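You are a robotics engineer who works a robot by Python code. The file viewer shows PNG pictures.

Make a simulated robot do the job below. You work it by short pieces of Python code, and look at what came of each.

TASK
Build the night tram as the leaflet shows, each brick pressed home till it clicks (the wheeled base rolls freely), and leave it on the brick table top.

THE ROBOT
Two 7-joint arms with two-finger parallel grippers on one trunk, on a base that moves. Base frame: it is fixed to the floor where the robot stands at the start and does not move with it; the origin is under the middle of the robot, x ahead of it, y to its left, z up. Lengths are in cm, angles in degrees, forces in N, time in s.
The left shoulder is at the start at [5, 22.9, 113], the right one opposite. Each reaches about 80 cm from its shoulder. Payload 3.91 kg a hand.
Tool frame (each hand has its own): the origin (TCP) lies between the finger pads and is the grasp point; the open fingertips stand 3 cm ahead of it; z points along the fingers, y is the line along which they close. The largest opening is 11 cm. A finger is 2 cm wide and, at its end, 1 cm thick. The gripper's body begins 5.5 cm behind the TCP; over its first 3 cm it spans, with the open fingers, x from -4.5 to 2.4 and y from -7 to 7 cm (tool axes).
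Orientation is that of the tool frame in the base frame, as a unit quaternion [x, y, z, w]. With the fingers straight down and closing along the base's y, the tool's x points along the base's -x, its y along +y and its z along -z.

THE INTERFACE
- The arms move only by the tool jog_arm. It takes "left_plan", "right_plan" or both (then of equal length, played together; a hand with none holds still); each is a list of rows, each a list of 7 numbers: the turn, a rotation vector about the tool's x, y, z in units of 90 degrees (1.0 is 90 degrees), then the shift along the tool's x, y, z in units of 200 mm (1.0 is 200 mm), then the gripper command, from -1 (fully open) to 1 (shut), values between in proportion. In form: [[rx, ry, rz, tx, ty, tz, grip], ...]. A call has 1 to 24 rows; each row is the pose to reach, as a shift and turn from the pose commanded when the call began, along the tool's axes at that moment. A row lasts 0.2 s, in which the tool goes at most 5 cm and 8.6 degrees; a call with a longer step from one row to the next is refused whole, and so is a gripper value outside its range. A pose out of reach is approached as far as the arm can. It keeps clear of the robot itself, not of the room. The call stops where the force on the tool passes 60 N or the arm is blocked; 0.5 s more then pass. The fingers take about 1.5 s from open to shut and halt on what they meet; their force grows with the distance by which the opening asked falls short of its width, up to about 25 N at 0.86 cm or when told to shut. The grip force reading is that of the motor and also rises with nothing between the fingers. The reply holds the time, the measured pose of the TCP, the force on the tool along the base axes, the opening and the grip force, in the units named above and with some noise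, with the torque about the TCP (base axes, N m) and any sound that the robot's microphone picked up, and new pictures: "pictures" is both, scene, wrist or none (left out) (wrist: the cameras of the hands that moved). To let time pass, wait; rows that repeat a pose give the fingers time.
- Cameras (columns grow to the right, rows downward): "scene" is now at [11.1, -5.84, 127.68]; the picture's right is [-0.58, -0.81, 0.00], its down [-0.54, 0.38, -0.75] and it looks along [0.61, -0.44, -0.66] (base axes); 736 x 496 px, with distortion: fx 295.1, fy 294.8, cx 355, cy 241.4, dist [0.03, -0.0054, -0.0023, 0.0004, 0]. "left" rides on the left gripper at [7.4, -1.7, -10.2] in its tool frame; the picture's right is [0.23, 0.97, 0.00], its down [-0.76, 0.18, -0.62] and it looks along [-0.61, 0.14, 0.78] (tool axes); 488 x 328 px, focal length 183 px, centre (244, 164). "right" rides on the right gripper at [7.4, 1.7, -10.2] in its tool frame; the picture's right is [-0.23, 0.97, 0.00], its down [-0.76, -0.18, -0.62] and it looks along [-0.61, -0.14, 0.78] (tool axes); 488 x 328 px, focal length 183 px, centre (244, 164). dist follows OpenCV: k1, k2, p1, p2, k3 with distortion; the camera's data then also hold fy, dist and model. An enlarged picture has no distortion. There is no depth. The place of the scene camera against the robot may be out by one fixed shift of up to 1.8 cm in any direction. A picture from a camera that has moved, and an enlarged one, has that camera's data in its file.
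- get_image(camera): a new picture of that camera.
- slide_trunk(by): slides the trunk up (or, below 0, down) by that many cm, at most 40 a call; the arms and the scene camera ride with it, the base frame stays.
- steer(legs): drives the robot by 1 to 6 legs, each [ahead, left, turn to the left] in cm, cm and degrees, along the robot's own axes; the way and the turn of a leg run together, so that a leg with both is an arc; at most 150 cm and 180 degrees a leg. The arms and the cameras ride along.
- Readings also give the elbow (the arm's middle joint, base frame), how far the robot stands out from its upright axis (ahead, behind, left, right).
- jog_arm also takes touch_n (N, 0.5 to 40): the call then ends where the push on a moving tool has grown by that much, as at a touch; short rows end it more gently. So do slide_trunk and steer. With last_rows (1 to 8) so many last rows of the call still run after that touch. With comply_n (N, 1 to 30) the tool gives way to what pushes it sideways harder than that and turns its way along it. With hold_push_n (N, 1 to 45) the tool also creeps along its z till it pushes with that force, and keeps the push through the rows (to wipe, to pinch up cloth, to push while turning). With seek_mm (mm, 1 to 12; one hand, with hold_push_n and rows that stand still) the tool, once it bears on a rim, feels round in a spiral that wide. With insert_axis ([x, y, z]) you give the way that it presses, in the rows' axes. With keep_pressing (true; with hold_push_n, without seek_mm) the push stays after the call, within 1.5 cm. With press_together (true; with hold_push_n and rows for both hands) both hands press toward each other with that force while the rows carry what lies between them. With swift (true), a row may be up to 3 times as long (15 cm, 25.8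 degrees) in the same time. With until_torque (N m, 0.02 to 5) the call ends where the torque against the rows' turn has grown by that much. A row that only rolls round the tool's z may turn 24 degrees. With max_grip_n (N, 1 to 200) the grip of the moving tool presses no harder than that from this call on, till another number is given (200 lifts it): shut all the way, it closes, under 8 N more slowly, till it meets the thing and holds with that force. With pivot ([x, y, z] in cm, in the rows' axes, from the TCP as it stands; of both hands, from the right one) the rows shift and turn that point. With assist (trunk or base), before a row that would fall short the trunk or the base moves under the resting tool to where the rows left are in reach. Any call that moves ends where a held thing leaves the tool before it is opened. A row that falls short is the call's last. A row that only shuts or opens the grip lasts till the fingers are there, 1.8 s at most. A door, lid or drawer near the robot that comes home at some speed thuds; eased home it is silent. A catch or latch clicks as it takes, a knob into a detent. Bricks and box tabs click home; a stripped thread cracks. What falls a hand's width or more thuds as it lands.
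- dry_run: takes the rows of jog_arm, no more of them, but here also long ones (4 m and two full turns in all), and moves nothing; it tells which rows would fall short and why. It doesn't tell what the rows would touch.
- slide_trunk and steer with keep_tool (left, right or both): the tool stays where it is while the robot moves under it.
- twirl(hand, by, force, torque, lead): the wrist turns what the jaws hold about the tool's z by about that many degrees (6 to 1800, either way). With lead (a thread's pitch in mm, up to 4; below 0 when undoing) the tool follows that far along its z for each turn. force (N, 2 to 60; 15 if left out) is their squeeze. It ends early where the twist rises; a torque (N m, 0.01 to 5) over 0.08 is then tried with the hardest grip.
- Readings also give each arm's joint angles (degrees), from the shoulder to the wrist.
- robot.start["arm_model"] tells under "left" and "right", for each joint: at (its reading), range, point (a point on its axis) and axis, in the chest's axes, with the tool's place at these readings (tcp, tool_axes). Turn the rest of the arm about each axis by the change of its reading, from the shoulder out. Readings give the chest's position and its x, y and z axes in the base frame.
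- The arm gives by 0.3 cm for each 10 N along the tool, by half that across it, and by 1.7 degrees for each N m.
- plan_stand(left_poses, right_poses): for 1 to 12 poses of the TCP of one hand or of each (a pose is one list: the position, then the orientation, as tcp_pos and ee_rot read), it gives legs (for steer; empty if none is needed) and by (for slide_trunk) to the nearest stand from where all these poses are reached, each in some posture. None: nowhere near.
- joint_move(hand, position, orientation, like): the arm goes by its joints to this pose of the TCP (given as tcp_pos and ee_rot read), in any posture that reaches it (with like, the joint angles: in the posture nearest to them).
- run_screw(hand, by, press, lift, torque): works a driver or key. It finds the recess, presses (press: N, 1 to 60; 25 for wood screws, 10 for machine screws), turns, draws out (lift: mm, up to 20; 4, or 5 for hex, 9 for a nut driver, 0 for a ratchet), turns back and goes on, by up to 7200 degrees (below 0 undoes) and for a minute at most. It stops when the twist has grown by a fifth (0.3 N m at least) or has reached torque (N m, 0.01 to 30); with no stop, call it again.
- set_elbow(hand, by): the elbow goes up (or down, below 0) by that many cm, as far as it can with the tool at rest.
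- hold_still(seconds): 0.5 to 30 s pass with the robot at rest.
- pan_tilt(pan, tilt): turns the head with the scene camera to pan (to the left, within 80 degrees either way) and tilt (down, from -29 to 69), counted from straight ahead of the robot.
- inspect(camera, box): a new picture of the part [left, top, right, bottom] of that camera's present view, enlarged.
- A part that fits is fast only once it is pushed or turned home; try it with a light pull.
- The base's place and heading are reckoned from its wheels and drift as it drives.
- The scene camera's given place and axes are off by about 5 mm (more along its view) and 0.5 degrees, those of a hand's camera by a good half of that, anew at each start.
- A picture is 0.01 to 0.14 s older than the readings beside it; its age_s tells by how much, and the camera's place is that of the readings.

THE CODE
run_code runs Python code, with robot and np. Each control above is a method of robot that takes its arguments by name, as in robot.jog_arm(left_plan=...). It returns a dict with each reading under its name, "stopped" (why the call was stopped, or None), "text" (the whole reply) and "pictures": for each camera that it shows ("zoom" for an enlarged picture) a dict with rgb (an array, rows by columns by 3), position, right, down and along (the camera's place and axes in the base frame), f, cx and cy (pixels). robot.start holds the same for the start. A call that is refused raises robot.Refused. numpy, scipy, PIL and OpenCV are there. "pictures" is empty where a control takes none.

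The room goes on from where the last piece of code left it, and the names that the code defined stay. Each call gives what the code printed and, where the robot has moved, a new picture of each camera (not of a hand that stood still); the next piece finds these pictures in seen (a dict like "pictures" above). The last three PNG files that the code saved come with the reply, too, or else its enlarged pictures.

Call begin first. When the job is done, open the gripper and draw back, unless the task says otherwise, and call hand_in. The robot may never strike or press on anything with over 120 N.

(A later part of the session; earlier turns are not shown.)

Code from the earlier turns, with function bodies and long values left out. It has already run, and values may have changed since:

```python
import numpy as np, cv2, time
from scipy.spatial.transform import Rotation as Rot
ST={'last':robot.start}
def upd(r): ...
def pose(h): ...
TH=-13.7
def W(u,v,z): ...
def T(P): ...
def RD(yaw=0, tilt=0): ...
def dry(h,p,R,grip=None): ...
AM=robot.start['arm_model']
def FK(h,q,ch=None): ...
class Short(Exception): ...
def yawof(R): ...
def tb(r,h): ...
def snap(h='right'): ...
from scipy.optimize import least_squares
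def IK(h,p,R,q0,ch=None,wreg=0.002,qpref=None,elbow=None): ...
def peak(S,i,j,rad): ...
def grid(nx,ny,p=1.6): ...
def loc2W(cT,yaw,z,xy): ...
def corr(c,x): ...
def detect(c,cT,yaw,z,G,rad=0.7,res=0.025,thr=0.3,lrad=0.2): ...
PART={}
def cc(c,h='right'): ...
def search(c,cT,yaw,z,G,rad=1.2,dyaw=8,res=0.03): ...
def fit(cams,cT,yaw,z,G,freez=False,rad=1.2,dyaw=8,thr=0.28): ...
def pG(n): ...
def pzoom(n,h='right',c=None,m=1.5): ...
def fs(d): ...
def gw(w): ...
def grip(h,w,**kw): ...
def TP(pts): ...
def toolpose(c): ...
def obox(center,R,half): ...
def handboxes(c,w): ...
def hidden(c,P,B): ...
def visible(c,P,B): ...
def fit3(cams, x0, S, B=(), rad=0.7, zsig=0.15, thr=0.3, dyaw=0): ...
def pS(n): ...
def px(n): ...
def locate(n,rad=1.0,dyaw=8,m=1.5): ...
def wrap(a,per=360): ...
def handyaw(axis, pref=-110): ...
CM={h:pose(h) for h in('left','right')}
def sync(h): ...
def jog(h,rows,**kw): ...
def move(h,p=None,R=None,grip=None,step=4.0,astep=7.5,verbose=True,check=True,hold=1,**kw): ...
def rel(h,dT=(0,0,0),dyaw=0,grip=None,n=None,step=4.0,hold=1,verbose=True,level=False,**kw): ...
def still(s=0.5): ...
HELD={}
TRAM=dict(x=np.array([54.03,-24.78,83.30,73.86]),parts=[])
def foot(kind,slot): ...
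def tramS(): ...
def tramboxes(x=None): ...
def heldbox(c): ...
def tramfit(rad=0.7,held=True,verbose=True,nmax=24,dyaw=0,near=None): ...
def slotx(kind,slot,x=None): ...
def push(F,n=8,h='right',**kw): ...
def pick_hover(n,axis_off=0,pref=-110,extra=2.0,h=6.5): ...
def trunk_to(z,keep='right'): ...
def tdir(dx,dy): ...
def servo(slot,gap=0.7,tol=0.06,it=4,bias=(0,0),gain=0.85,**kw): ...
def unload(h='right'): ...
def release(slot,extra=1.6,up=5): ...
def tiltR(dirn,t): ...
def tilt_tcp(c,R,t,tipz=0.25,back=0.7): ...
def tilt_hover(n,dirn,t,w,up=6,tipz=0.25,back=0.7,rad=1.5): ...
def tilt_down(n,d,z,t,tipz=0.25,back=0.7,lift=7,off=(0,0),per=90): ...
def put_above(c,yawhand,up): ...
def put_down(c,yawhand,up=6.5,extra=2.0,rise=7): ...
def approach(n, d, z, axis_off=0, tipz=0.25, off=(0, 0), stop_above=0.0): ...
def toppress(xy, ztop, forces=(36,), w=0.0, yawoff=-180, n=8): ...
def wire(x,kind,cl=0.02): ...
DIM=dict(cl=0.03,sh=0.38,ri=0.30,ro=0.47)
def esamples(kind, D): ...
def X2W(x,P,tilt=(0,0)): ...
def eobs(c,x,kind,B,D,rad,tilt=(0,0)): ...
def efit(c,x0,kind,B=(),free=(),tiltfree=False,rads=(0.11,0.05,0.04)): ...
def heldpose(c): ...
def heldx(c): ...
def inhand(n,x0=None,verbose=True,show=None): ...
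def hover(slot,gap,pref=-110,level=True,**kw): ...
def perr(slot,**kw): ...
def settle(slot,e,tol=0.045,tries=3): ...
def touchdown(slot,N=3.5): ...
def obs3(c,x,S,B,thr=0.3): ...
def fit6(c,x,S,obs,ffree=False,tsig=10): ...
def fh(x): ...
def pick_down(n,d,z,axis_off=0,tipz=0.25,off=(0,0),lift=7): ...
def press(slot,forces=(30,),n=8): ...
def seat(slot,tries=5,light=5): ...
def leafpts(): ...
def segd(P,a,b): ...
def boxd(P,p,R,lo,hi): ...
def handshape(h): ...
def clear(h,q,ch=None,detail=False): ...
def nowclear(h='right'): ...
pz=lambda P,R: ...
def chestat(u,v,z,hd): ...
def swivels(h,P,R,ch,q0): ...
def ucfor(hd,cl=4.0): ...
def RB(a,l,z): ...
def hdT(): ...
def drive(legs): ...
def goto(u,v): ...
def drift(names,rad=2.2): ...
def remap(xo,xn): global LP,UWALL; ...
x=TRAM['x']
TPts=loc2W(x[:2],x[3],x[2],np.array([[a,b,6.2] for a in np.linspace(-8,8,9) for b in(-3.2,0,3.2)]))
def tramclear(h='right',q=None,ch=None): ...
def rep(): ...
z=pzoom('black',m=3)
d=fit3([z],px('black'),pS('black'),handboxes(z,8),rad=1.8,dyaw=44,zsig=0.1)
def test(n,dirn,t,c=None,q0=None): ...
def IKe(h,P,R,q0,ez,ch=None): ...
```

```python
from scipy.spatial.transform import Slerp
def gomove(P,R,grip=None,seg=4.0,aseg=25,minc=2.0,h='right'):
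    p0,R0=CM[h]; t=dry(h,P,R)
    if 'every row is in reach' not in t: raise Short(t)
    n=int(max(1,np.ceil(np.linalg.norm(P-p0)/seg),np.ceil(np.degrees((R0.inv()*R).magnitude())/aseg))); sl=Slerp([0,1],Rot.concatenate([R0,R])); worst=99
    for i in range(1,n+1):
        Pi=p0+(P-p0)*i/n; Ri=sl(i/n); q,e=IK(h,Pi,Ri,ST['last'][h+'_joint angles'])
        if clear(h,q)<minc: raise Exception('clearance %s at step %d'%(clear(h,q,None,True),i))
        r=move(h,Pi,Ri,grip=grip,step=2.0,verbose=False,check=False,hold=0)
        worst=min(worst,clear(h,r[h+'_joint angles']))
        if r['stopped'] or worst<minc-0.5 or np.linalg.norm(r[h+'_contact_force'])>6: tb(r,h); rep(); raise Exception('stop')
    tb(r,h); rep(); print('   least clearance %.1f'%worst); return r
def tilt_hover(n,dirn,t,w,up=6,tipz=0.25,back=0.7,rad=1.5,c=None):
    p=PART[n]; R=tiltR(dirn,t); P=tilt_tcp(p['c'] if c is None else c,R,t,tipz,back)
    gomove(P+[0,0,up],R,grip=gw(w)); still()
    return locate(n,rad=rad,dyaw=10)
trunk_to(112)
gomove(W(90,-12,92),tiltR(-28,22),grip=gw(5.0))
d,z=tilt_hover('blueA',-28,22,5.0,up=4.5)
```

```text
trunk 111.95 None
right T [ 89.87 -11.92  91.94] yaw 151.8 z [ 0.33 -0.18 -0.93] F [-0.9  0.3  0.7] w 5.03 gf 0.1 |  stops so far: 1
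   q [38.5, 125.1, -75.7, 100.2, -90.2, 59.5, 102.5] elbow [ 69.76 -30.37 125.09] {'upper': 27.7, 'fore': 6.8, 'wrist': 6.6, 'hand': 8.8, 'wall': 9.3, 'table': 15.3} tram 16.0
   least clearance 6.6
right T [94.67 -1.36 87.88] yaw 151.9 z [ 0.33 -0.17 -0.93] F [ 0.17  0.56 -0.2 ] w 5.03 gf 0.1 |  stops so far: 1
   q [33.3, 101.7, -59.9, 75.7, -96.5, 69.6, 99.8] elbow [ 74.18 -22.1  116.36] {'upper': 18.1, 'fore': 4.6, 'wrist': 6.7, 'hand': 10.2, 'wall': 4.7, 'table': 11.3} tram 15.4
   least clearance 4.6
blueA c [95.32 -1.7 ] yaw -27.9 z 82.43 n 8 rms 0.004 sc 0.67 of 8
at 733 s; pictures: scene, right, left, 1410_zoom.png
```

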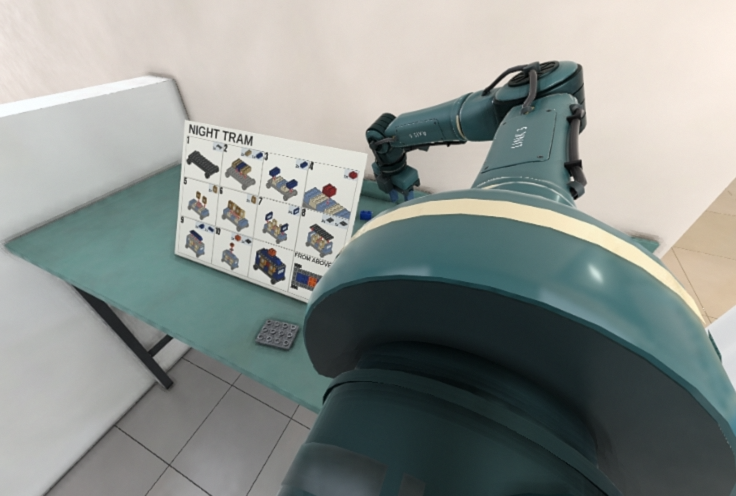

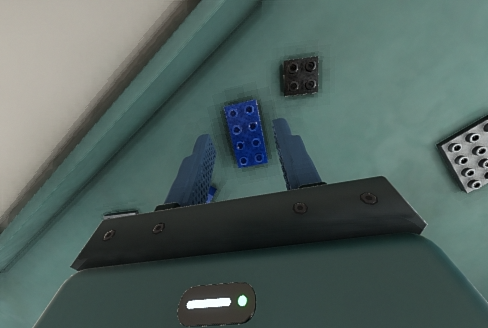

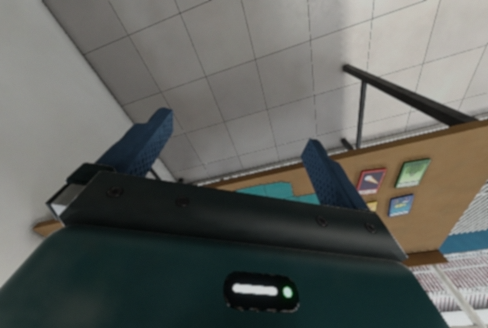

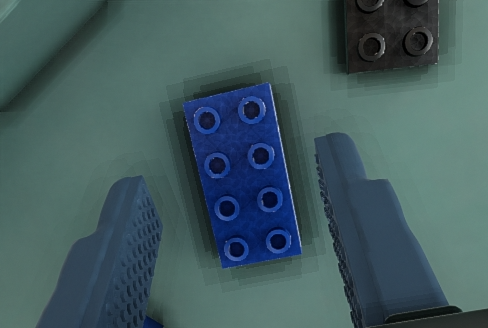

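```python
d,z=tilt_down('blueA',d,z,22,lift=4); rep()
def putR(yawhand):
    R0=CM['right'][1]; return Rot.from_euler('z',wrap(yawhand-yawof(R0)),degrees=True)*R0
def putP(c,R,up): return W(c[0],c[1],PART[HELD['n']]['z']+up)-R.apply(HELD['p'])
gomove(putP((90,-16),putR(-208),4),putR(-208))
for c in[(83,-30),(80,-38),(74,-30),(74,-40)]:
    for yw in(-230,-200,-150,-110):
        R=putR(yw); print(c,yw,dry('right',putP(c,R,1),R)[:110])
```

```text
right T [94.33 -1.39 83.73] yaw 152.0 z [ 0.33 -0.17 -0.93] F [ 0.48 -0.29  0.1 ] w 5.03 gf 0.0 |  stops so far: 1
blueA c [95.32 -1.61] yaw -28.0 z 82.30 n 8 rms 0.005 sc 0.67 of 8
[ 0.08 -0.01 -0.31] 0.033606075867112395
right T [94.59 -1.3  83.52] yaw 152.0 z [ 0.33 -0.17 -0.93] F [0.08 0.95 0.5 ] w 3.07 gf 25.0 |  stops so far: 1
in hand blueA [0.462, 0.024, 1.338] yaw 179.73 tilt [ 0.34 -0.52] edges [40, 4, 10, 94] med 0.0048 w 3.07
right T [94.43 -1.45 87.54] yaw 152.0 z [ 0.33 -0.17 -0.93] F [ 0.29  0.07 -0.1 ] w 3.07 gf 24.6 |  stops so far: 1
in hand blueA [0.431, 0.018, 1.394] yaw 179.77 tilt [1.67 0.31] edges [39, 4, 11, 93] med 0.0058 w 3.07
   q [32.2, 101.7, -59.8, 76.1, -96.4, 68.8, 100.4] elbow [ 73.94 -21.95 116.36] {'upper': 18.1, 'fore': 4.4, 'wrist': 6.6, 'hand': 10.3, 'wall': 4.9, 'table': 10.9} tram 15.4
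right T [ 89.16 -15.62  87.37] yaw 152.0 z [ 0.33 -0.17 -0.93] F [-0.03 -0.73 -0.3 ] w 3.07 gf 24.7 |  stops so far: 1
   q [34.7, 125.5, -84.8, 103.1, -92.9, 47.2, 106.3] elbow [ 69.2  -29.66 125.87] {'upper': 27.6, 'fore': 9.1, 'wrist': 8.9, 'hand': 11.8, 'wall': 10.1, 'table': 10.8} tram 16.1
   least clearance 4.8
(83, -30) -230 every row is in reach
(83, -30) -200 every row is in reach
(83, -30) -150 every row is in reach
(83, -30) -110 every row is in reach
(80, -38) -230 every row is in reach
(80, -38) -200 every row is in reach
(80, -38) -150 every row is in reach
(80, -38) -110 every row is in reach
(74, -30) -230 every row is in reach
(74, -30) -200 every row is in reach
(74, -30) -150 every row is in reach
(74, -30) -110 every row is in reach
(74, -40) -230 every row is in reach
(74, -40) -200 every row is in reach
(74, -40) -150 every row is in reach
(74, -40) -110 every row is in reach
at 742 s; pictures: scene, right, 1415_zoom.png, 1419_zoom.png, 1423_zoom.png
```

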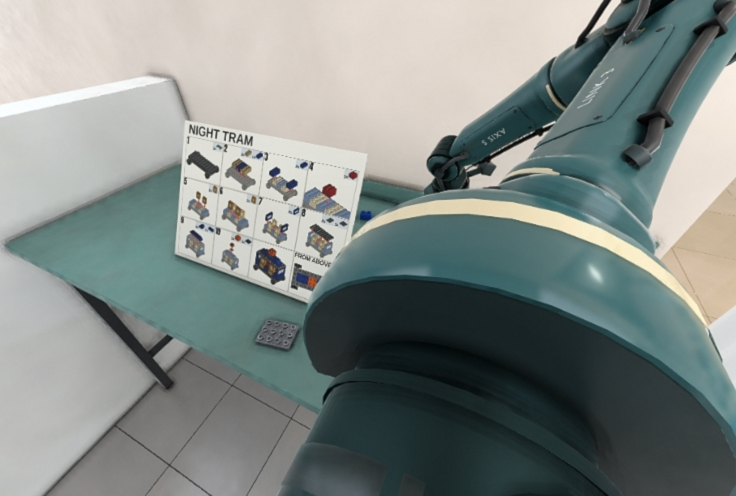

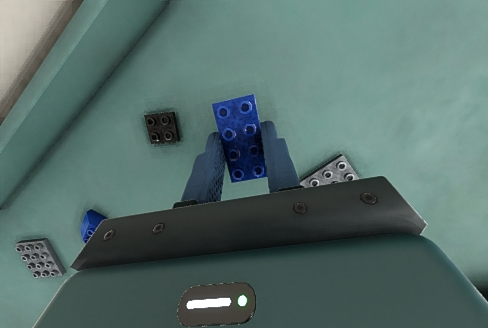

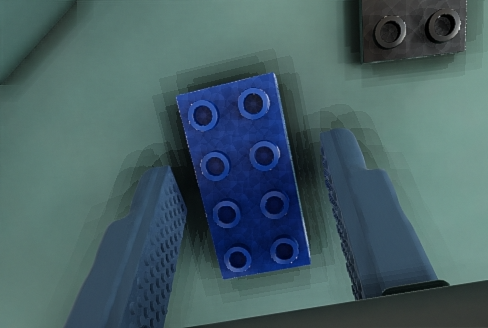

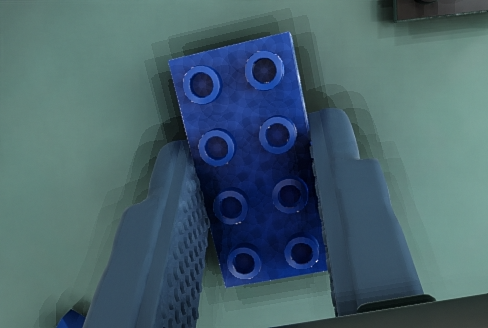

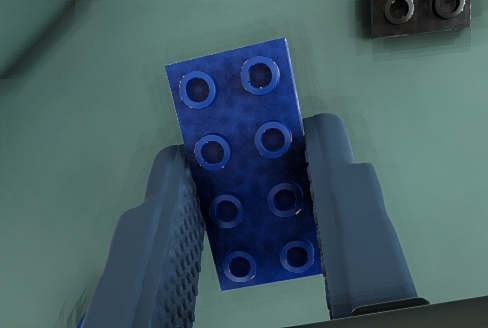

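```python
def put_down(c,yawhand,up=4,extra=1.8,rise=5):
    n=HELD['n']; R=putR(yawhand)
    gomove(putP(c,R,up),R); move('right',putP(c,R,1.0),R,verbose=False)
    r=rel('right',(0,0,-1.7),n=20,touch_n=3,verbose=False); print('touch',bool(r['stopped']),T(pose('right')[0]))
    assert r['stopped']
    x=heldx(cc(snap())); print('down at',x)
    grip('right',ST['last']['right_grip_width']+extra,hold=0,verbose=False)
    rel('right',(0,0,rise),step=1.75,verbose=False)
    PART[n].update(c=x[:2],yaw=wrap(x[3],360)); still()
    d,z=locate(n,rad=0.9,dyaw=6)
    if d and d['n']>=0.7*len(pS(n)): PART[n].update(c=d['c'],yaw=d['yaw'])
    return d,z
put_down((78,-43),-180); rep()
gomove(W(89,-18,89),tiltR(-34.4,20),grip=gw(5.0))
d,z=tilt_hover('black',-34.4,20,5.0,up=4.5,tipz=0.05,back=0.4)
```

```text
right T [ 80.03 -36.48  87.3 ] yaw 173.3 z [ 0.37 -0.04 -0.93] F [0.46 0.22 0.  ] w 3.07 gf 24.7 |  right hand out of reach, approached as far as the arm can: row 1 (row 1: joint 2, 5 at its end (1 is at the shoulder); short by 1.7 cm and 1.0 degrees) stops so far: 1
   q [31.4, 146.7, -124.6, 119.1, -164.5, 2.8, 140.1] elbow [ 61.51 -34.3  132.84] {'upper': 30.8, 'fore': 30.7, 'wrist': 30.5, 'hand': 29.3, 'wall': 18.8, 'table': 10.9} tram 16.1
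   least clearance 10.7
Traceback (most recent call last):
  File "code111", line 14, in <module>
    put_down((78,-43),-180); rep()
    ~~~~~~~~^^^^^^^^^^^^^^^
  File "code111", line 4, in put_down
    gomove(putP(c,R,up),R); move('right',putP(c,R,1.0),R,verbose=False)
                            ~~~~^^^^^^^^^^^^^^^^^^^^^^^^^^^^^^^^^^^^^^^
  File "code39", line 21, in move
    if 'every row is in reach' not in t: raise Short(t)
                                         ^^^^^^^^^^^^^^
Short: right hand would fall short: row 1 (row 1: joint 2, 5 at its end (1 is at the shoulder); short by 6.8 cm and 6.0 degrees; another posture of the arm reaches the last pose; with assist the robot looks for a place from which the rows are in reach)
at 748 s; pictures: scene, right
```

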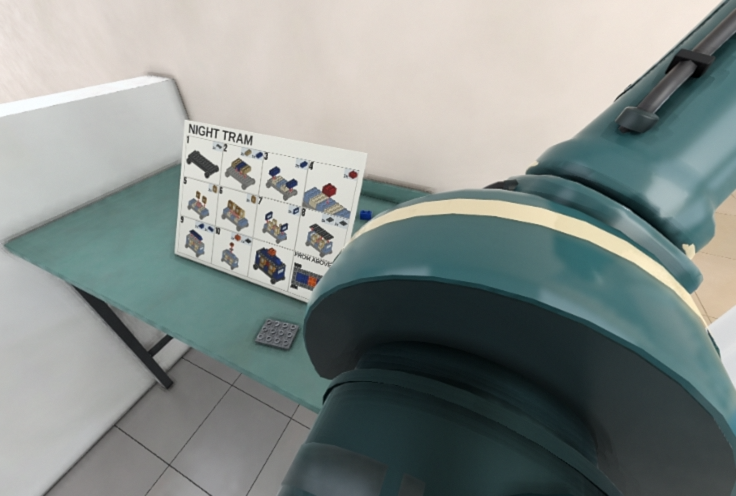

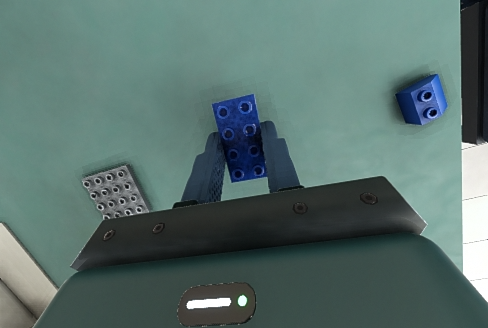

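```python
still(); sync('right'); tb(ST['last'],'right')
Rh=RD(-187,-22)
print(np.degrees((Rh.inv()*CM['right'][1]).magnitude()))
for c in[(82,-36),(83,-34),(84,-33),(81,-32)]:
    for yw in(-215,-200,-187):
        R=RD(yw,-22); print(c,yw,dry('right',putP(c,R,0),R)[:130])
```

```text
right T [ 80.02 -36.46  87.3 ] yaw 173.3 z [ 0.37 -0.04 -0.93] F [0.05 0.22 0.  ] w 3.07 gf 24.7 |  stops so far: 1
0.4382454882786444
(82, -36) -215 every row is in reach
(82, -36) -200 every row is in reach
(82, -36) -187 every row is in reach
(83, -34) -215 every row is in reach
(83, -34) -200 every row is in reach
(83, -34) -187 every row is in reach
(84, -33) -215 every row is in reach
(84, -33) -200 every row is in reach
(84, -33) -187 every row is in reach
(81, -32) -215 every row is in reach
(81, -32) -200 every row is in reach
(81, -32) -187 every row is in reach
at 749 s; pictures: scene
```

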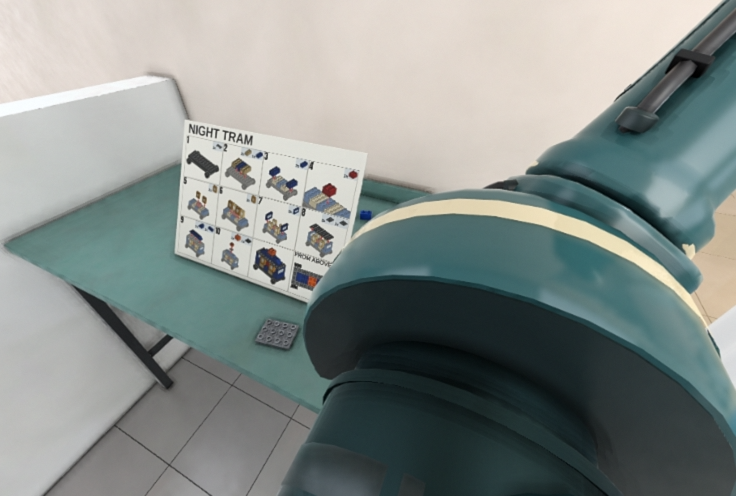

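```python
def gomove(P,R,grip=None,seg=4.0,aseg=25,minc=2.0,h='right'):
    p0,R0=CM[h]; t=dry(h,P,R)
    if 'every row is in reach' not in t: raise Short(t)
    n=int(max(1,np.ceil(np.linalg.norm(P-p0)/seg),np.ceil(np.degrees((R0.inv()*R).magnitude())/aseg))); sl=Slerp([0,1],Rot.concatenate([R0,R])); worst=99
    for i in range(1,n+1):
        Pi=p0+(P-p0)*i/n; Ri=sl(i/n); q,e=IK(h,Pi,Ri,ST['last'][h+'_joint angles'])
        if clear(h,q)<minc: raise Exception('clearance %s at step %d'%(clear(h,q,None,True),i))
        r=move(h,Pi,Ri,grip=grip,step=2.0,verbose=False,check=True,hold=0)
        worst=min(worst,clear(h,r[h+'_joint angles']))
        if r['stopped'] or worst<minc-0.5 or np.linalg.norm(r[h+'_contact_force'])>6 or tramclear()<4: tb(r,h); rep(); raise Exception('stop')
    tb(r,h); rep(); print('   least clearance %.1f'%worst); return r
R=RD(-215,-22); gomove(putP((83,-36),R,4),R)
put_down((83,-36),-215); rep()
gomove(W(89,-18,89),tiltR(-34.4,20),grip=gw(5.0))
d,z=tilt_hover('black',-34.4,20,5.0,up=4.5,tipz=0.05,back=0.4)
```

```text
right T [ 82.26 -35.53  87.48] yaw 145.1 z [ 0.31 -0.21 -0.93] F [ 0.87 -0.2   0.  ] w 3.07 gf 25.5 |  stops so far: 1
   q [10.8, 136.4, -113.6, 115.9, -138.4, 1.5, 156.6] elbow [ 66.   -25.01 132.47] {'upper': 28.8, 'fore': 25.5, 'wrist': 26.2, 'hand': 25.9, 'wall': 17.3, 'table': 11.0} tram 16.1
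   least clearance 10.8
right T [ 82.26 -35.52  87.48] yaw 145.1 z [ 0.31 -0.21 -0.93] F [ 0.22  0.36 -1.3 ] w 3.07 gf 24.8 |  stops so far: 1
   q [10.8, 136.4, -113.6, 115.9, -138.4, 1.5, 156.6] elbow [ 66.   -25.01 132.47] {'upper': 28.8, 'fore': 25.5, 'wrist': 26.2, 'hand': 25.9, 'wall': 17.3, 'table': 11.0} tram 16.1
   least clearance 11.0
touch True [ 82.39 -35.45  83.44]
down at [ 83.26 -35.75  82.34 -34.98]
blueA c [ 83.21 -35.91] yaw -35.0 z 82.32 n 8 rms 0.003 sc 0.67 of 8
   q [9.6, 137.4, -113.3, 116.3, -125.2, 0.6, 143.5] elbow [ 65.36 -24.69 133.3 ] {'upper': 28.9, 'fore': 25.6, 'wrist': 26.4, 'hand': 26.0, 'wall': 17.3, 'table': 11.7} tram 16.0
right T [ 89.01 -17.99  89.1 ] yaw 146.0 z [ 0.28 -0.19 -0.94] F [ 0.04 -0.61  0.4 ] w 4.98 gf 0.0 |  stops so far: 1
   q [-56.7, 143.0, -75.9, 103.0, -110.2, -32.5, 172.9] elbow [ 63.39  -0.46 124.37] {'upper': 15.5, 'fore': 6.6, 'wrist': 11.0, 'hand': 13.1, 'wall': 10.3, 'table': 12.7} tram 16.1
   least clearance 6.6
Traceback (most recent call last):
  File "code113", line 16, in <module>
    d,z=tilt_hover('black',-34.4,20,5.0,up=4.5,tipz=0.05,back=0.4)
        ~~~~~~~~~~^^^^^^^^^^^^^^^^^^^^^^^^^^^^^^^^^^^^^^^^^^^^^^^^
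  File "code109", line 16, in tilt_hover
    gomove(P+[0,0,up],R,grip=gw(w)); still()
    ~~~~~~^^^^^^^^^^^^^^^^^^^^^^^^^
  File "code113", line 4, in gomove
    if 'every row is in reach' not in t: raise Short(t)
                                         ^^^^^^^^^^^^^^
Short: right hand would fall short: row 1 (row 1: joint 1, 2, 7 at its end (1 is at the shoulder); short by 9.7 cm and 1.0 degrees; another posture of the arm reaches the last pose; with assist the robot looks for a place from which the rows are in reach)
at 761 s; pictures: scene, right, 1487_zoom.png
```

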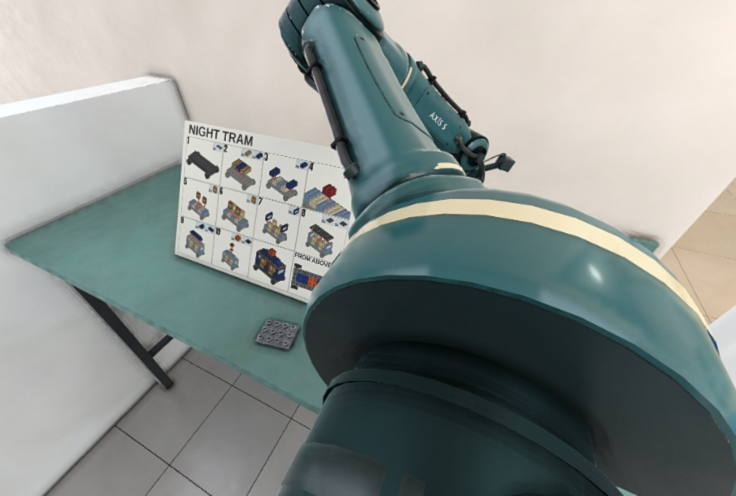

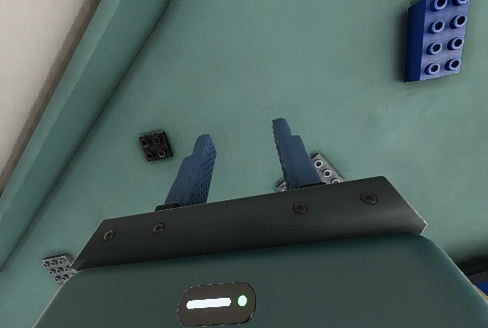

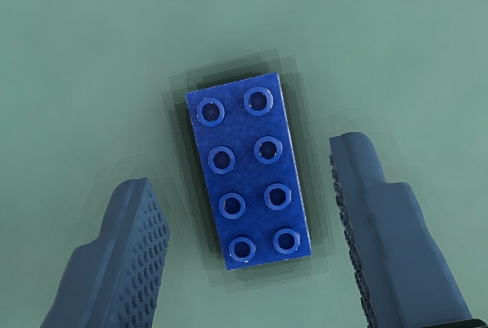

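```python
for P,R in[(W(82,-30,104),RD(-200,-15)),(W(82,-30,100),RD(-200,-20)),(W(84,-28,98),RD(-214,-20))]: print(dry('right',P,R)[:150])
gomove(W(82,-30,100),RD(-200,-20))
q1=np.array(ST['last']['right_joint angles'])
Pg,Rg=W(84,-28,104),RD(-170)
for q0 in([55,135,-75,105,-80,70,30],[80,135,-95,105,-90,70,30]):
    q2,e=IK('right',Pg,Rg,q0); print(q2.round(),e,T(FK('right',q2)[2][3]))
    for s in np.linspace(0,1,7):
        q=q1+(q2-q1)*s; p,R,pts=FK('right',q); print('   ',T(p).round(),T(pts[3]).round(),clear('right',q,None,True))
```

```text
every row is in reach
every row is in reach
every row is in reach
right T [ 82.02 -30.   100.12] yaw 160.2 z [ 0.33 -0.11 -0.94] F [ 0.54  0.75 -0.1 ] w 4.98 gf 0.1 |  stops so far: 1
   q [-39.6, 146.8, -108.9, 120.0, -103.4, -47.2, 126.4] elbow [ 61.87  -4.88 131.64] {'upper': 22.4, 'fore': 20.6, 'wrist': 24.1, 'hand': 21.5, 'wall': 16.8, 'table': 23.6} tram 16.0
   least clearance 10.2
[ 89. 147. -70.  98. -86. 109.  32.] 0.002166710642957271 [ 61.48 -45.38 113.27]
    [ 82. -30. 100.] [ 62.  -5. 132.] {'upper': 22.4, 'fore': 20.6, 'wrist': 24.1, 'hand': 21.5, 'wall': 16.8, 'table': 23.6}
    [ 87. -29.  98.] [ 62. -13. 136.] {'upper': 27.0, 'fore': 21.8, 'wrist': 22.5, 'hand': 21.3, 'wall': 13.2, 'table': 20.1}
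    [ 91. -26.  97.] [ 62. -22. 137.] {'upper': 30.0, 'fore': 20.1, 'wrist': 19.9, 'hand': 19.6, 'wall': 10.8, 'table': 18.7}
    [ 92. -25.  99.] [ 62. -31. 135.] {'upper': 30.8, 'fore': 18.4, 'wrist': 18.2, 'hand': 18.0, 'wall': 9.1, 'table': 19.7}
    [ 92. -25. 101.] [ 62. -38. 129.] {'upper': 30.8, 'fore': 19.4, 'wrist': 19.1, 'hand': 17.8, 'wall': 8.4, 'table': 22.3}
    [ 89. -26. 103.] [ 62. -43. 122.] {'upper': 30.8, 'fore': 23.1, 'wrist': 21.8, 'hand': 19.2, 'wall': 9.0, 'table': 25.8}
    [ 84. -28. 104.] [ 61. -45. 113.] {'upper': 30.8, 'fore': 28.4, 'wrist': 25.7, 'hand': 22.5, 'wall': 10.5, 'table': 26.7}
[ 89. 147. -70.  98. -86. 109.  32.] 0.0012758308339627005 [ 61.48 -45.38 113.27]
    [ 82. -30. 100.] [ 62.  -5. 132.] {'upper': 22.4, 'fore': 20.6, 'wrist': 24.1, 'hand': 21.5, 'wall': 16.8, 'table': 23.6}
    [ 87. -29.  98.] [ 62. -13. 136.] {'upper': 27.0, 'fore': 21.8, 'wrist': 22.5, 'hand': 21.3, 'wall': 13.2, 'table': 20.1}
    [ 91. -26.  97.] [ 62. -22. 137.] {'upper': 30.0, 'fore': 20.1, 'wrist': 19.9, 'hand': 19.6, 'wall': 10.8, 'table': 18.7}
    [ 92. -25.  99.] [ 62. -31. 135.] {'upper': 30.8, 'fore': 18.4, 'wrist': 18.2, 'hand': 18.0, 'wall': 9.1, 'table': 19.7}
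    [ 92. -25. 101.] [ 62. -38. 129.] {'upper': 30.8, 'fore': 19.4, 'wrist': 19.1, 'hand': 17.8, 'wall': 8.4, 'table': 22.3}
    [ 89. -26. 103.] [ 62. -43. 122.] {'upper': 30.8, 'fore': 23.1, 'wrist': 21.8, 'hand': 19.2, 'wall': 9.0, 'table': 25.8}
    [ 84. -28. 104.] [ 61. -45. 113.] {'upper': 30.8, 'fore': 28.4, 'wrist': 25.7, 'hand': 22.5, 'wall': 10.5, 'table': 26.7}
at 766 s; pictures: scene, right
```

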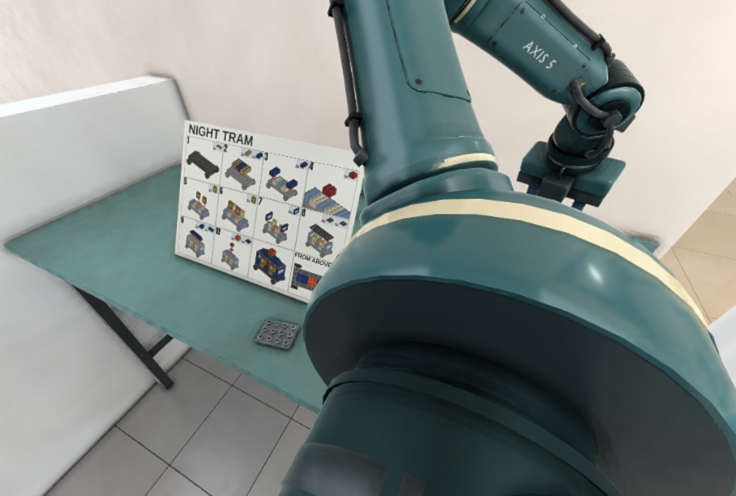

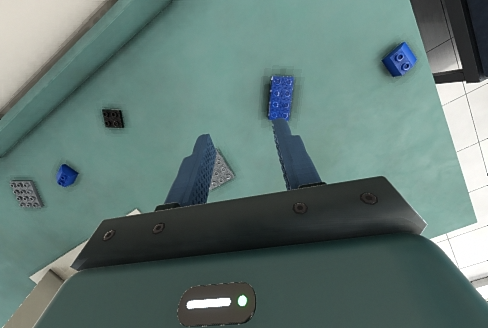

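```python
Pg,Rg=W(84,-22,100),RD(-180,-5)
q2,e=IK('right',Pg,Rg,[70,135,-75,105,-85,85,40]); print(q2.round(),e,T(FK('right',q2)[2][3]))
print([round(float(clear('right',q1+(q2-q1)*s)),1) for s in np.linspace(0,1,9)])
r=upd(robot.joint_move(hand='right',position=[float(x) for x in Pg],orientation=[float(x) for x in Rg.as_quat()],like=[float(x) for x in q2])); sync('right'); tb(r,'right'); rep()
gomove(W(91,-14,90),tiltR(-34.4,18),grip=gw(5.0))
d,z=tilt_hover('black',-34.4,20,5.0,up=4.5,tipz=0.05,back=0.4)
```

```text
[ 74. 146. -78. 106. -80.  85.  51.] 0.00020006273506921644 [ 61.87 -44.01 119.32]
[16.8, 14.7, 13.2, 12.0, 11.1, 10.6, 10.5, 10.9, 11.9]
right T [ 84.08 -22.04  99.96] yaw -179.9 z [ 0.09  0.   -1.  ] F [-0.36  0.63 -0.5 ] w 4.98 gf 0.1 |  stops so far: 1
   q [72.8, 146.4, -78.6, 106.3, -79.7, 84.5, 50.6] elbow [ 61.4  -43.86 119.87] {'upper': 30.8, 'fore': 21.1, 'wrist': 18.8, 'hand': 15.7, 'wall': 11.8, 'table': 25.0} tram 15.9
right T [ 90.84 -14.25  89.79] yaw 145.3 z [ 0.26 -0.18 -0.95] F [-0.22  0.05 -0.8 ] w 4.98 gf 0.0 |  stops so far: 1
   q [66.7, 122.9, -89.8, 95.5, -97.8, 72.2, 101.0] elbow [ 70.06 -34.23 118.04] {'upper': 28.2, 'fore': 9.7, 'wrist': 9.5, 'hand': 12.3, 'wall': 8.1, 'table': 13.6} tram 15.6
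   least clearance 8.1
right T [95.43 -8.65 87.72] yaw 145.4 z [ 0.28 -0.2  -0.94] F [ 0.73  0.38 -0.1 ] w 4.98 gf 0.0 |  stops so far: 1
   q [65.0, 108.6, -88.5, 78.7, -98.3, 72.0, 98.9] elbow [ 73.11 -27.45 115.5 ] {'upper': 22.6, 'fore': 9.0, 'wrist': 9.4, 'hand': 13.5, 'wall': 3.9, 'table': 11.2} tram 15.2
   least clearance 3.9
black c [96.14 -9.22] yaw 55.6 z 81.17 n 4 rms 0.005 sc 0.67 of 4
at 775 s; pictures: scene, right, 1533_zoom.png
```

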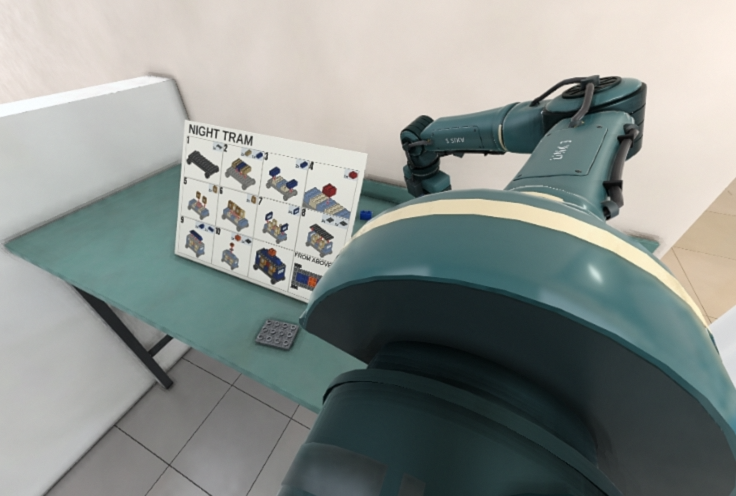

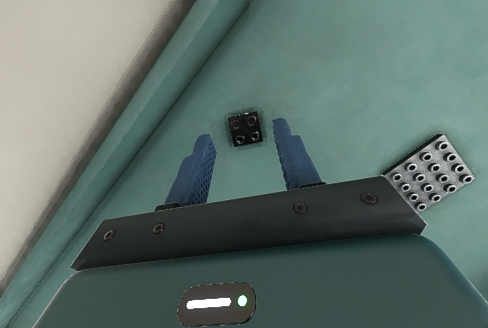

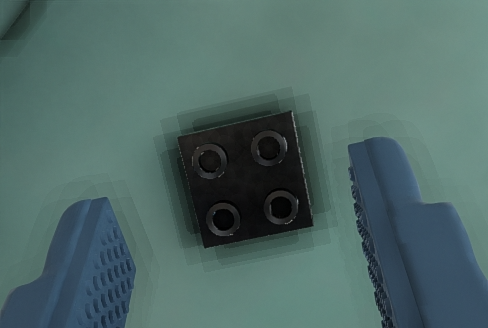

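```python
def plate_down(n,d,z,t,back=0.4,lift=4,per=90,off=(0,0),align=True):
    PART[n].update(c=d['c'],yaw=d['yaw'])
    def delta(d,z):
        tp,tR=toolpose(z); dy=wrap(d['yaw']-yawof(tR),per) if align else 0; R=Rot.from_euler('z',dy,degrees=True)*tR
        c=d['c']+T(RD(yawof(R)).apply([off[0],off[1],0]))[:2]
        return T(tilt_tcp(c,R,t,0.0,back)-tp),dy
    dv,dy=delta(d,z); assert np.hypot(*dv[:2])<3 and abs(dy)<15
    rel('right',(dv[0],dv[1],0),dy,verbose=False,level=(t==0))
    r=rel('right',(0,0,dv[2]+0.7),step=1.0,touch_n=5,verbose=False)
    if r['stopped']: tb(r,'right'); raise Exception('touched on the way down')
    d,z=locate(n,rad=0.6,dyaw=0); dv,dy=delta(d,z); print(dv,dy)
    assert np.hypot(*dv[:2])<0.8
    rel('right',(dv[0],dv[1],0),dy*0.6,hold=2,verbose=False)
    r=rel('right',(0,0,dv[2]-0.7),n=20,touch_n=2.5); assert r['stopped']
    x0=d['x'].copy()
    grip('right',0,hold=0)
    inhand(n,x0)
    rel('right',(0,0,lift),step=1.0,verbose=False); still(); tb(ST['last'],'right')
    return inhand(n)
o,z=plate_down('black',d,z,20); rep()
```

```text
black c [96.24 -9.28] yaw 55.5 z 81.10 n 4 rms 0.004 sc 0.65 of 4
[-0.16  0.05 -0.75] -0.376340190273865
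right T [95.44 -8.59 83.24] yaw 145.5 z [ 0.28 -0.2  -0.94] F [-0.46 -0.22  1.1 ] w 4.98 gf 0.1 | stopped in row 16 (right hand): the force on the tool changed by as much as was asked; the commanded pose now lies on the row's line, as far along as the tool got stops so far: 1 stopped in row 16 (right hand): the force on the tool changed by as much as was asked; the commanded pose now lies on the row's line, as far along as the tool got
right T [95.53 -8.79 83.12] yaw 145.5 z [ 0.28 -0.19 -0.94] F [-0.64 -0.77  0.2 ] w 3.09 gf 25.0 |  stops so far: 1
in hand black [0.105, 0.018, 2.274] yaw -90.17 tilt [0.48 0.93] edges [30, 16, 0, 48] med 0.0058 w 3.09
right T [95.57 -8.67 87.07] yaw 145.5 z [ 0.28 -0.19 -0.94] F [-0.65  0.56  0.2 ] w 3.09 gf 24.9 |  stops so far: 1
in hand black [0.091, 0.014, 2.308] yaw -90.07 tilt [ 1.52 -0.14] edges [31, 16, 0, 47] med 0.0056 w 3.09
   q [63.6, 108.4, -88.3, 78.3, -97.7, 70.9, 98.8] elbow [ 73.35 -27.55 115.25] {'upper': 22.5, 'fore': 9.1, 'wrist': 9.6, 'hand': 13.8, 'wall': 3.8, 'table': 10.7} tram 15.0
at 784 s; pictures: scene, right, 1538_zoom.png, 1543_zoom.png, 1547_zoom.png
```

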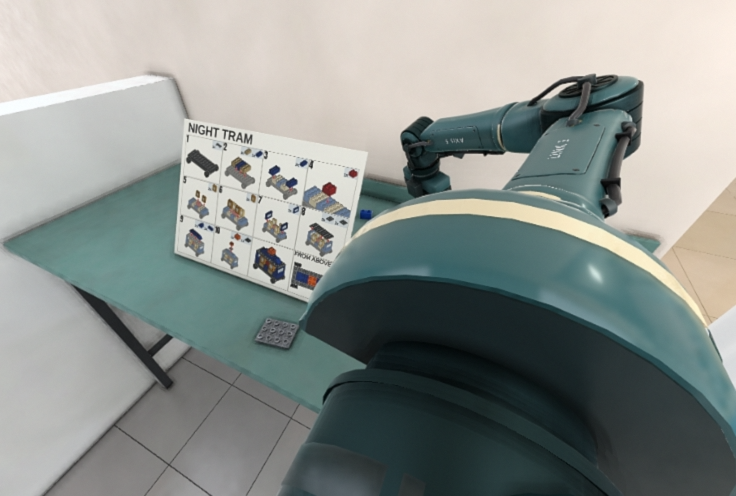

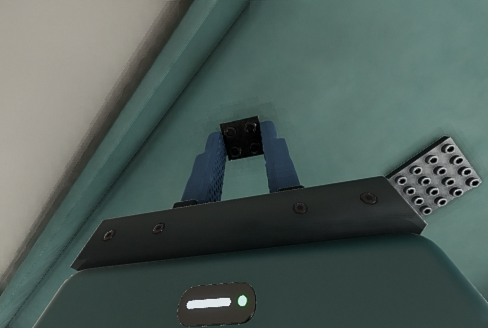

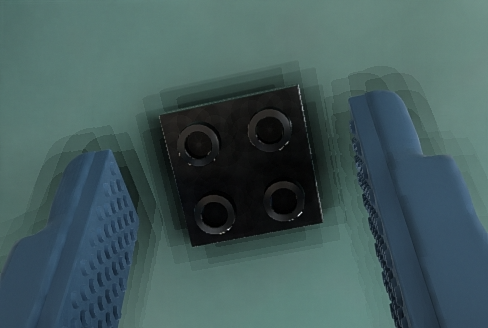

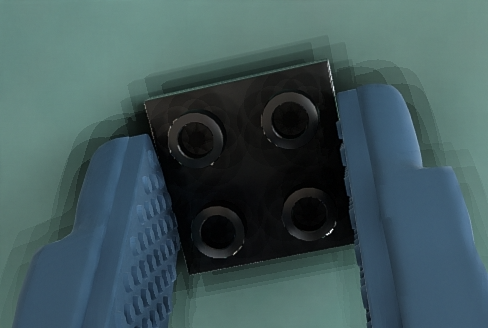

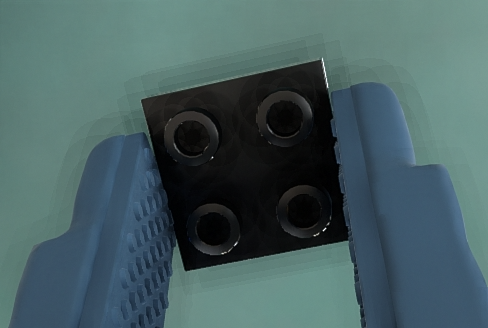

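```python
R=putR(-235)
for c in[(84,-27),(85,-26)]:
    q,e=IK('right',putP(c,R,0),R,ST['last']['right_joint angles']); print(c,q.round(),e,dry('right',putP(c,R,0),R)[:100])
put_down((84.5,-27),-235); rep()
```

```text
(84, -27) [  65.  136. -109.  110. -105.   61.  125.] 0.0011279598593762624 every row is in reach
(85, -26) [  65.  134. -107.  108. -103.   61.  125.] 0.0010648738768942684 every row is in reach
right T [ 83.86 -26.37  87.12] yaw 125.0 z [ 0.19 -0.28 -0.94] F [-0.02  0.51 -0.4 ] w 3.09 gf 25.2 |  stops so far: 1
   q [63.2, 140.2, -101.6, 111.7, -100.0, 64.8, 120.8] elbow [ 64.26 -40.91 121.17] {'upper': 30.6, 'fore': 16.5, 'wrist': 16.3, 'hand': 18.4, 'wall': 15.2, 'table': 10.7} tram 15.6
   least clearance 5.9
touch True [ 84.13 -26.38  83.21]
down at [ 84.58 -26.99  80.99  35.01]
black c [ 84.56 -27.06] yaw 35.1 z 81.26 n 4 rms 0.004 sc 0.69 of 4
   q [61.1, 140.6, -99.8, 111.5, -98.0, 64.7, 119.8] elbow [ 64.49 -40.56 122.33] {'upper': 30.6, 'fore': 16.5, 'wrist': 16.3, 'hand': 18.3, 'wall': 15.0, 'table': 11.6} tram 15.6
at 796 s; pictures: scene, right, 1572_zoom.png
```

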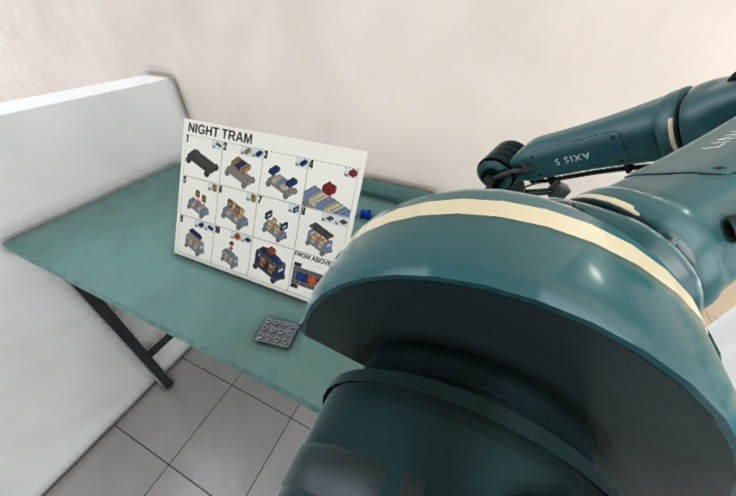

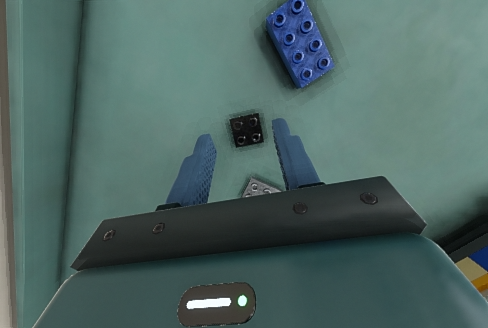

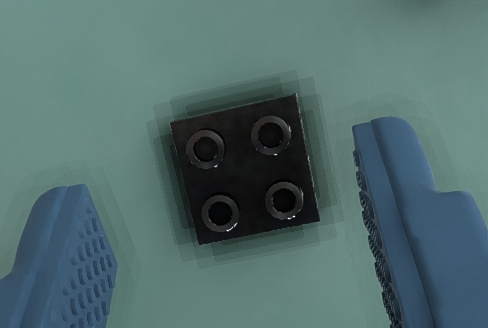

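```python
for yw in(-190,-130,-70,-20): gomove(W(87,-15,92),RD(yw),aseg=30)
p=PART['slope2']; R=RD(17.4); cs=p['c']+0.5*np.array([np.cos(np.radians(17.4)),np.sin(np.radians(17.4))])
for zz in(88,83.3):
    q,e=IK('right',W(*cs,zz),R,ST['last']['right_joint angles']); print(q.round(),round(e,2),clear('right',q,None,True))
gomove(W(92,-6,89),R,grip=gw(5.2))
gomove(W(*cs,88),R); still()
d,z=locate('slope2',rad=1.2,dyaw=8)
```

```text
right T [ 86.76 -15.01  91.94] yaw 169.9 z [-0. -0. -1.] F [-0.12  0.07  0.4 ] w 4.88 gf 0.1 |  stops so far: 1
   q [68.6, 129.7, -87.7, 95.7, -77.5, 74.8, 64.0] elbow [ 68.34 -37.6  118.57] {'upper': 29.6, 'fore': 14.0, 'wrist': 13.2, 'hand': 11.0, 'wall': 8.2, 'table': 17.5} tram 15.6
   least clearance 8.2
right T [ 86.93 -14.94  92.07] yaw -130.0 z [ 0.  0. -1.] F [ 0.58 -0.27 -0.3 ] w 4.88 gf 0.1 |  stops so far: 1
   q [72.3, 129.2, -88.0, 95.1, -79.8, 77.5, 4.5] elbow [ 68.46 -37.54 117.18] {'upper': 29.6, 'fore': 14.0, 'wrist': 13.2, 'hand': 12.7, 'wall': 8.4, 'table': 17.5} tram 15.4
   least clearance 7.3
right T [ 87.04 -14.99  91.91] yaw -69.8 z [ 0.  0. -1.] F [-0.34 -0.7   0.9 ] w 4.88 gf 0.1 |  stops so far: 1
   q [75.8, 129.3, -89.0, 95.2, -81.9, 79.2, -55.5] elbow [ 68.11 -38.14 115.93] {'upper': 29.6, 'fore': 14.1, 'wrist': 13.3, 'hand': 9.1, 'wall': 10.0, 'table': 17.5} tram 15.3
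   least clearance 9.1
right T [ 87.11 -15.03  91.97] yaw -19.9 z [ 0.  0. -1.] F [-0.25 -0.68  0.4 ] w 4.88 gf 0.2 |  stops so far: 1
   q [77.6, 129.4, -88.8, 95.4, -82.9, 80.7, -105.1] elbow [ 68.36 -37.77 115.59] {'upper': 29.5, 'fore': 13.9, 'wrist': 13.2, 'hand': 8.4, 'wall': 11.1, 'table': 17.4} tram 14.9
   least clearance 8.4
[  79.   84.  -88.   49.  -85.   83. -144.] 0.0 {'upper': 9.9, 'fore': 3.5, 'wrist': 11.7, 'hand': 6.5, 'wall': 5.0, 'table': 13.5}
[  72.   82.  -90.   45.  -79.   75. -146.] 0.0 {'upper': 8.6, 'fore': 2.6, 'wrist': 12.1, 'hand': 6.8, 'wall': 5.0, 'table': 8.8}
right T [92.1  -6.02 89.02] yaw 17.5 z [-0. -0. -1.] F [ 0.41 -0.41 -0.8 ] w 5.18 gf 0.1 |  stops so far: 1
   q [78.5, 109.3, -91.3, 74.5, -83.0, 79.5, -143.6] elbow [ 73.22 -28.81 113.58] {'upper': 23.0, 'fore': 11.0, 'wrist': 11.4, 'hand': 7.3, 'wall': 6.3, 'table': 14.5} tram 14.6
   least clearance 6.3
right T [93.33  7.41 88.04] yaw 17.3 z [ 0.01  0.   -1.  ] F [0.19 0.05 0.1 ] w 5.18 gf 0.1 |  stops so far: 1
   q [77.2, 84.1, -85.7, 48.4, -85.5, 82.6, -143.9] elbow [ 73.86 -15.81 110.76] {'upper': 9.9, 'fore': 3.5, 'wrist': 11.6, 'hand': 6.5, 'wall': 5.1, 'table': 13.6} tram 13.6
   least clearance 3.5
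slope2 c [92.79  7.39] yaw -72.7 z 82.36 n 2 rms 0.001 sc 0.72 of 2
at 813 s; pictures: scene, right, 1620_zoom.png
```

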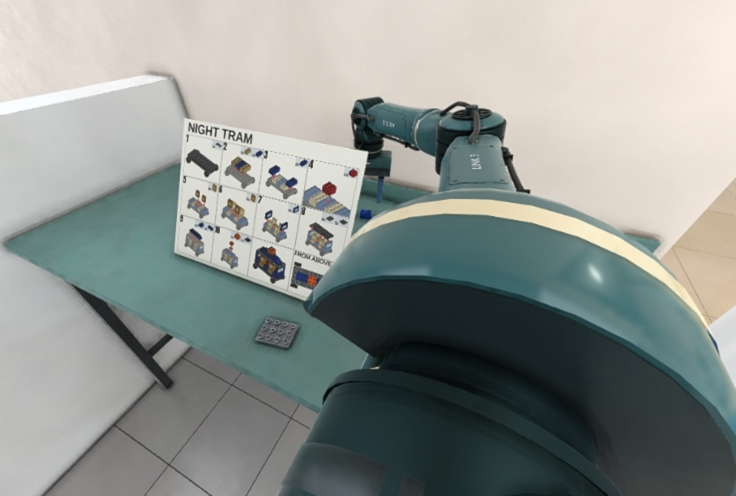

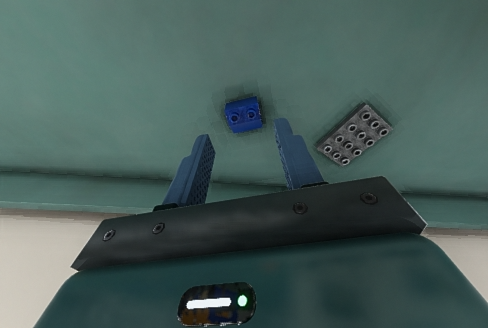

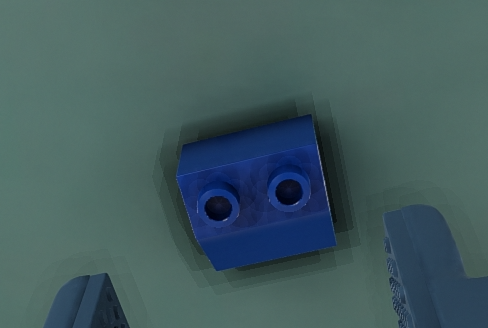

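```python
DIM.update(lip=0.35,top=0.8)
_es=esamples
def esamples(kind,D):
    P,Tn,ty=_es(kind,D)
    if kind!='slope': return P,Tn,ty
    P=list(P);Tn=list(Tn);ty=list(ty); hx=1.6-D['cl']; y0=-0.8+D['cl']; y1=2.4-D['cl']; zt=-D['sh']; zb=zt-1.92; zl=zb+D['lip']; yt=D['top']
    def seg(a,b,n,t):
        a=np.array(a,float);b=np.array(b,float)
        for s in np.linspace(0.08,0.92,n): P.append(a+(b-a)*s);Tn.append((b-a)/np.linalg.norm(b-a));ty.append(t)
    seg([-hx,y0,zt],[hx,y0,zt],14,0); seg([-hx,y1,zl],[hx,y1,zl],14,0); seg([-hx,y0,zb],[hx,y0,zb],14,1); seg([-hx,y1,zb],[hx,y1,zb],14,1)
    for s in(-1,1):
        seg([s*hx,y0,zt],[s*hx,yt,zt],7,0); seg([s*hx,yt,zt],[s*hx,y1,zl],8,0); seg([s*hx,y0,zb],[s*hx,y1,zb],12,1); seg([s*hx,y0,zt],[s*hx,y0,zb],8,2)
    return np.array(P),np.array(Tn),np.array(ty)
_eobs=eobs
def eobs(c,x,kind,B,D,rad,tilt=(0,0)):
    B=list(B)
    if kind=='slope':
        R=Rot.from_euler('z',TH+x[3],degrees=True)
        for ye in np.linspace(0.9,2.33,9):
            hh=D['lip']+(1.92-D['lip'])*(2.37-ye)/1.6-0.06
            B.append(obox(X2W(x,[0,ye/2,-D['sh']-1.92+0.03+hh/2],tilt),R,[1.54,ye/2,hh/2]))
    return _eobs(c,x,kind,B,D,rad,tilt)
o=efit(z,d['x'],'slope',handboxes(z,5.2),free=('lip',),rads=(0.2,0.1,0.05,0.04)); print(o['x'],o['D'],o['med'],o['n'])
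DIM['lip']=float(o['D']['lip'])
d,z=pick_down('slope2',d,z,axis_off=0,tipz=0.3,off=(-0.5,0),lift=4); rep()
```

```text
[ 92.76   7.41  82.47 -72.6 ] {'cl': 0.028, 'sh': 0.4, 'ri': 0.297, 'ro': 0.47, 'lip': np.float64(0.6688424375888705), 'top': 0.8} 0.006218700256051434 [58, 26, 16, 24]
slope2 c [92.86  7.36] yaw -72.4 z 82.41 n 2 rms 0.001 sc 0.68 of 2
[-0.06  0.04 -0.2 ] 0.06159560190801017
right T [93.14  7.61 83.62] yaw 17.3 z [ 0. -0. -1.] F [-0.77  0.22  0.3 ] w 3.07 gf 24.9 |  stops so far: 1
in hand slope2 [0.523, 0.031, 1.1] yaw -90.26 tilt [0.98 0.18] edges [32, 15, 16, 24] med 0.0068 w 3.07
in hand slope2 [0.494, 0.026, 1.136] yaw -90.16 tilt [0.69 0.06] edges [32, 15, 16, 24] med 0.0035 w 3.04
   q [75.2, 84.2, -84.7, 49.1, -85.1, 81.7, -143.3] elbow [ 73.9  -15.74 110.49] {'upper': 10.0, 'fore': 3.3, 'wrist': 11.4, 'hand': 6.4, 'wall': 5.3, 'table': 13.0} tram 13.5
at 819 s; pictures: scene, right, a.png
```

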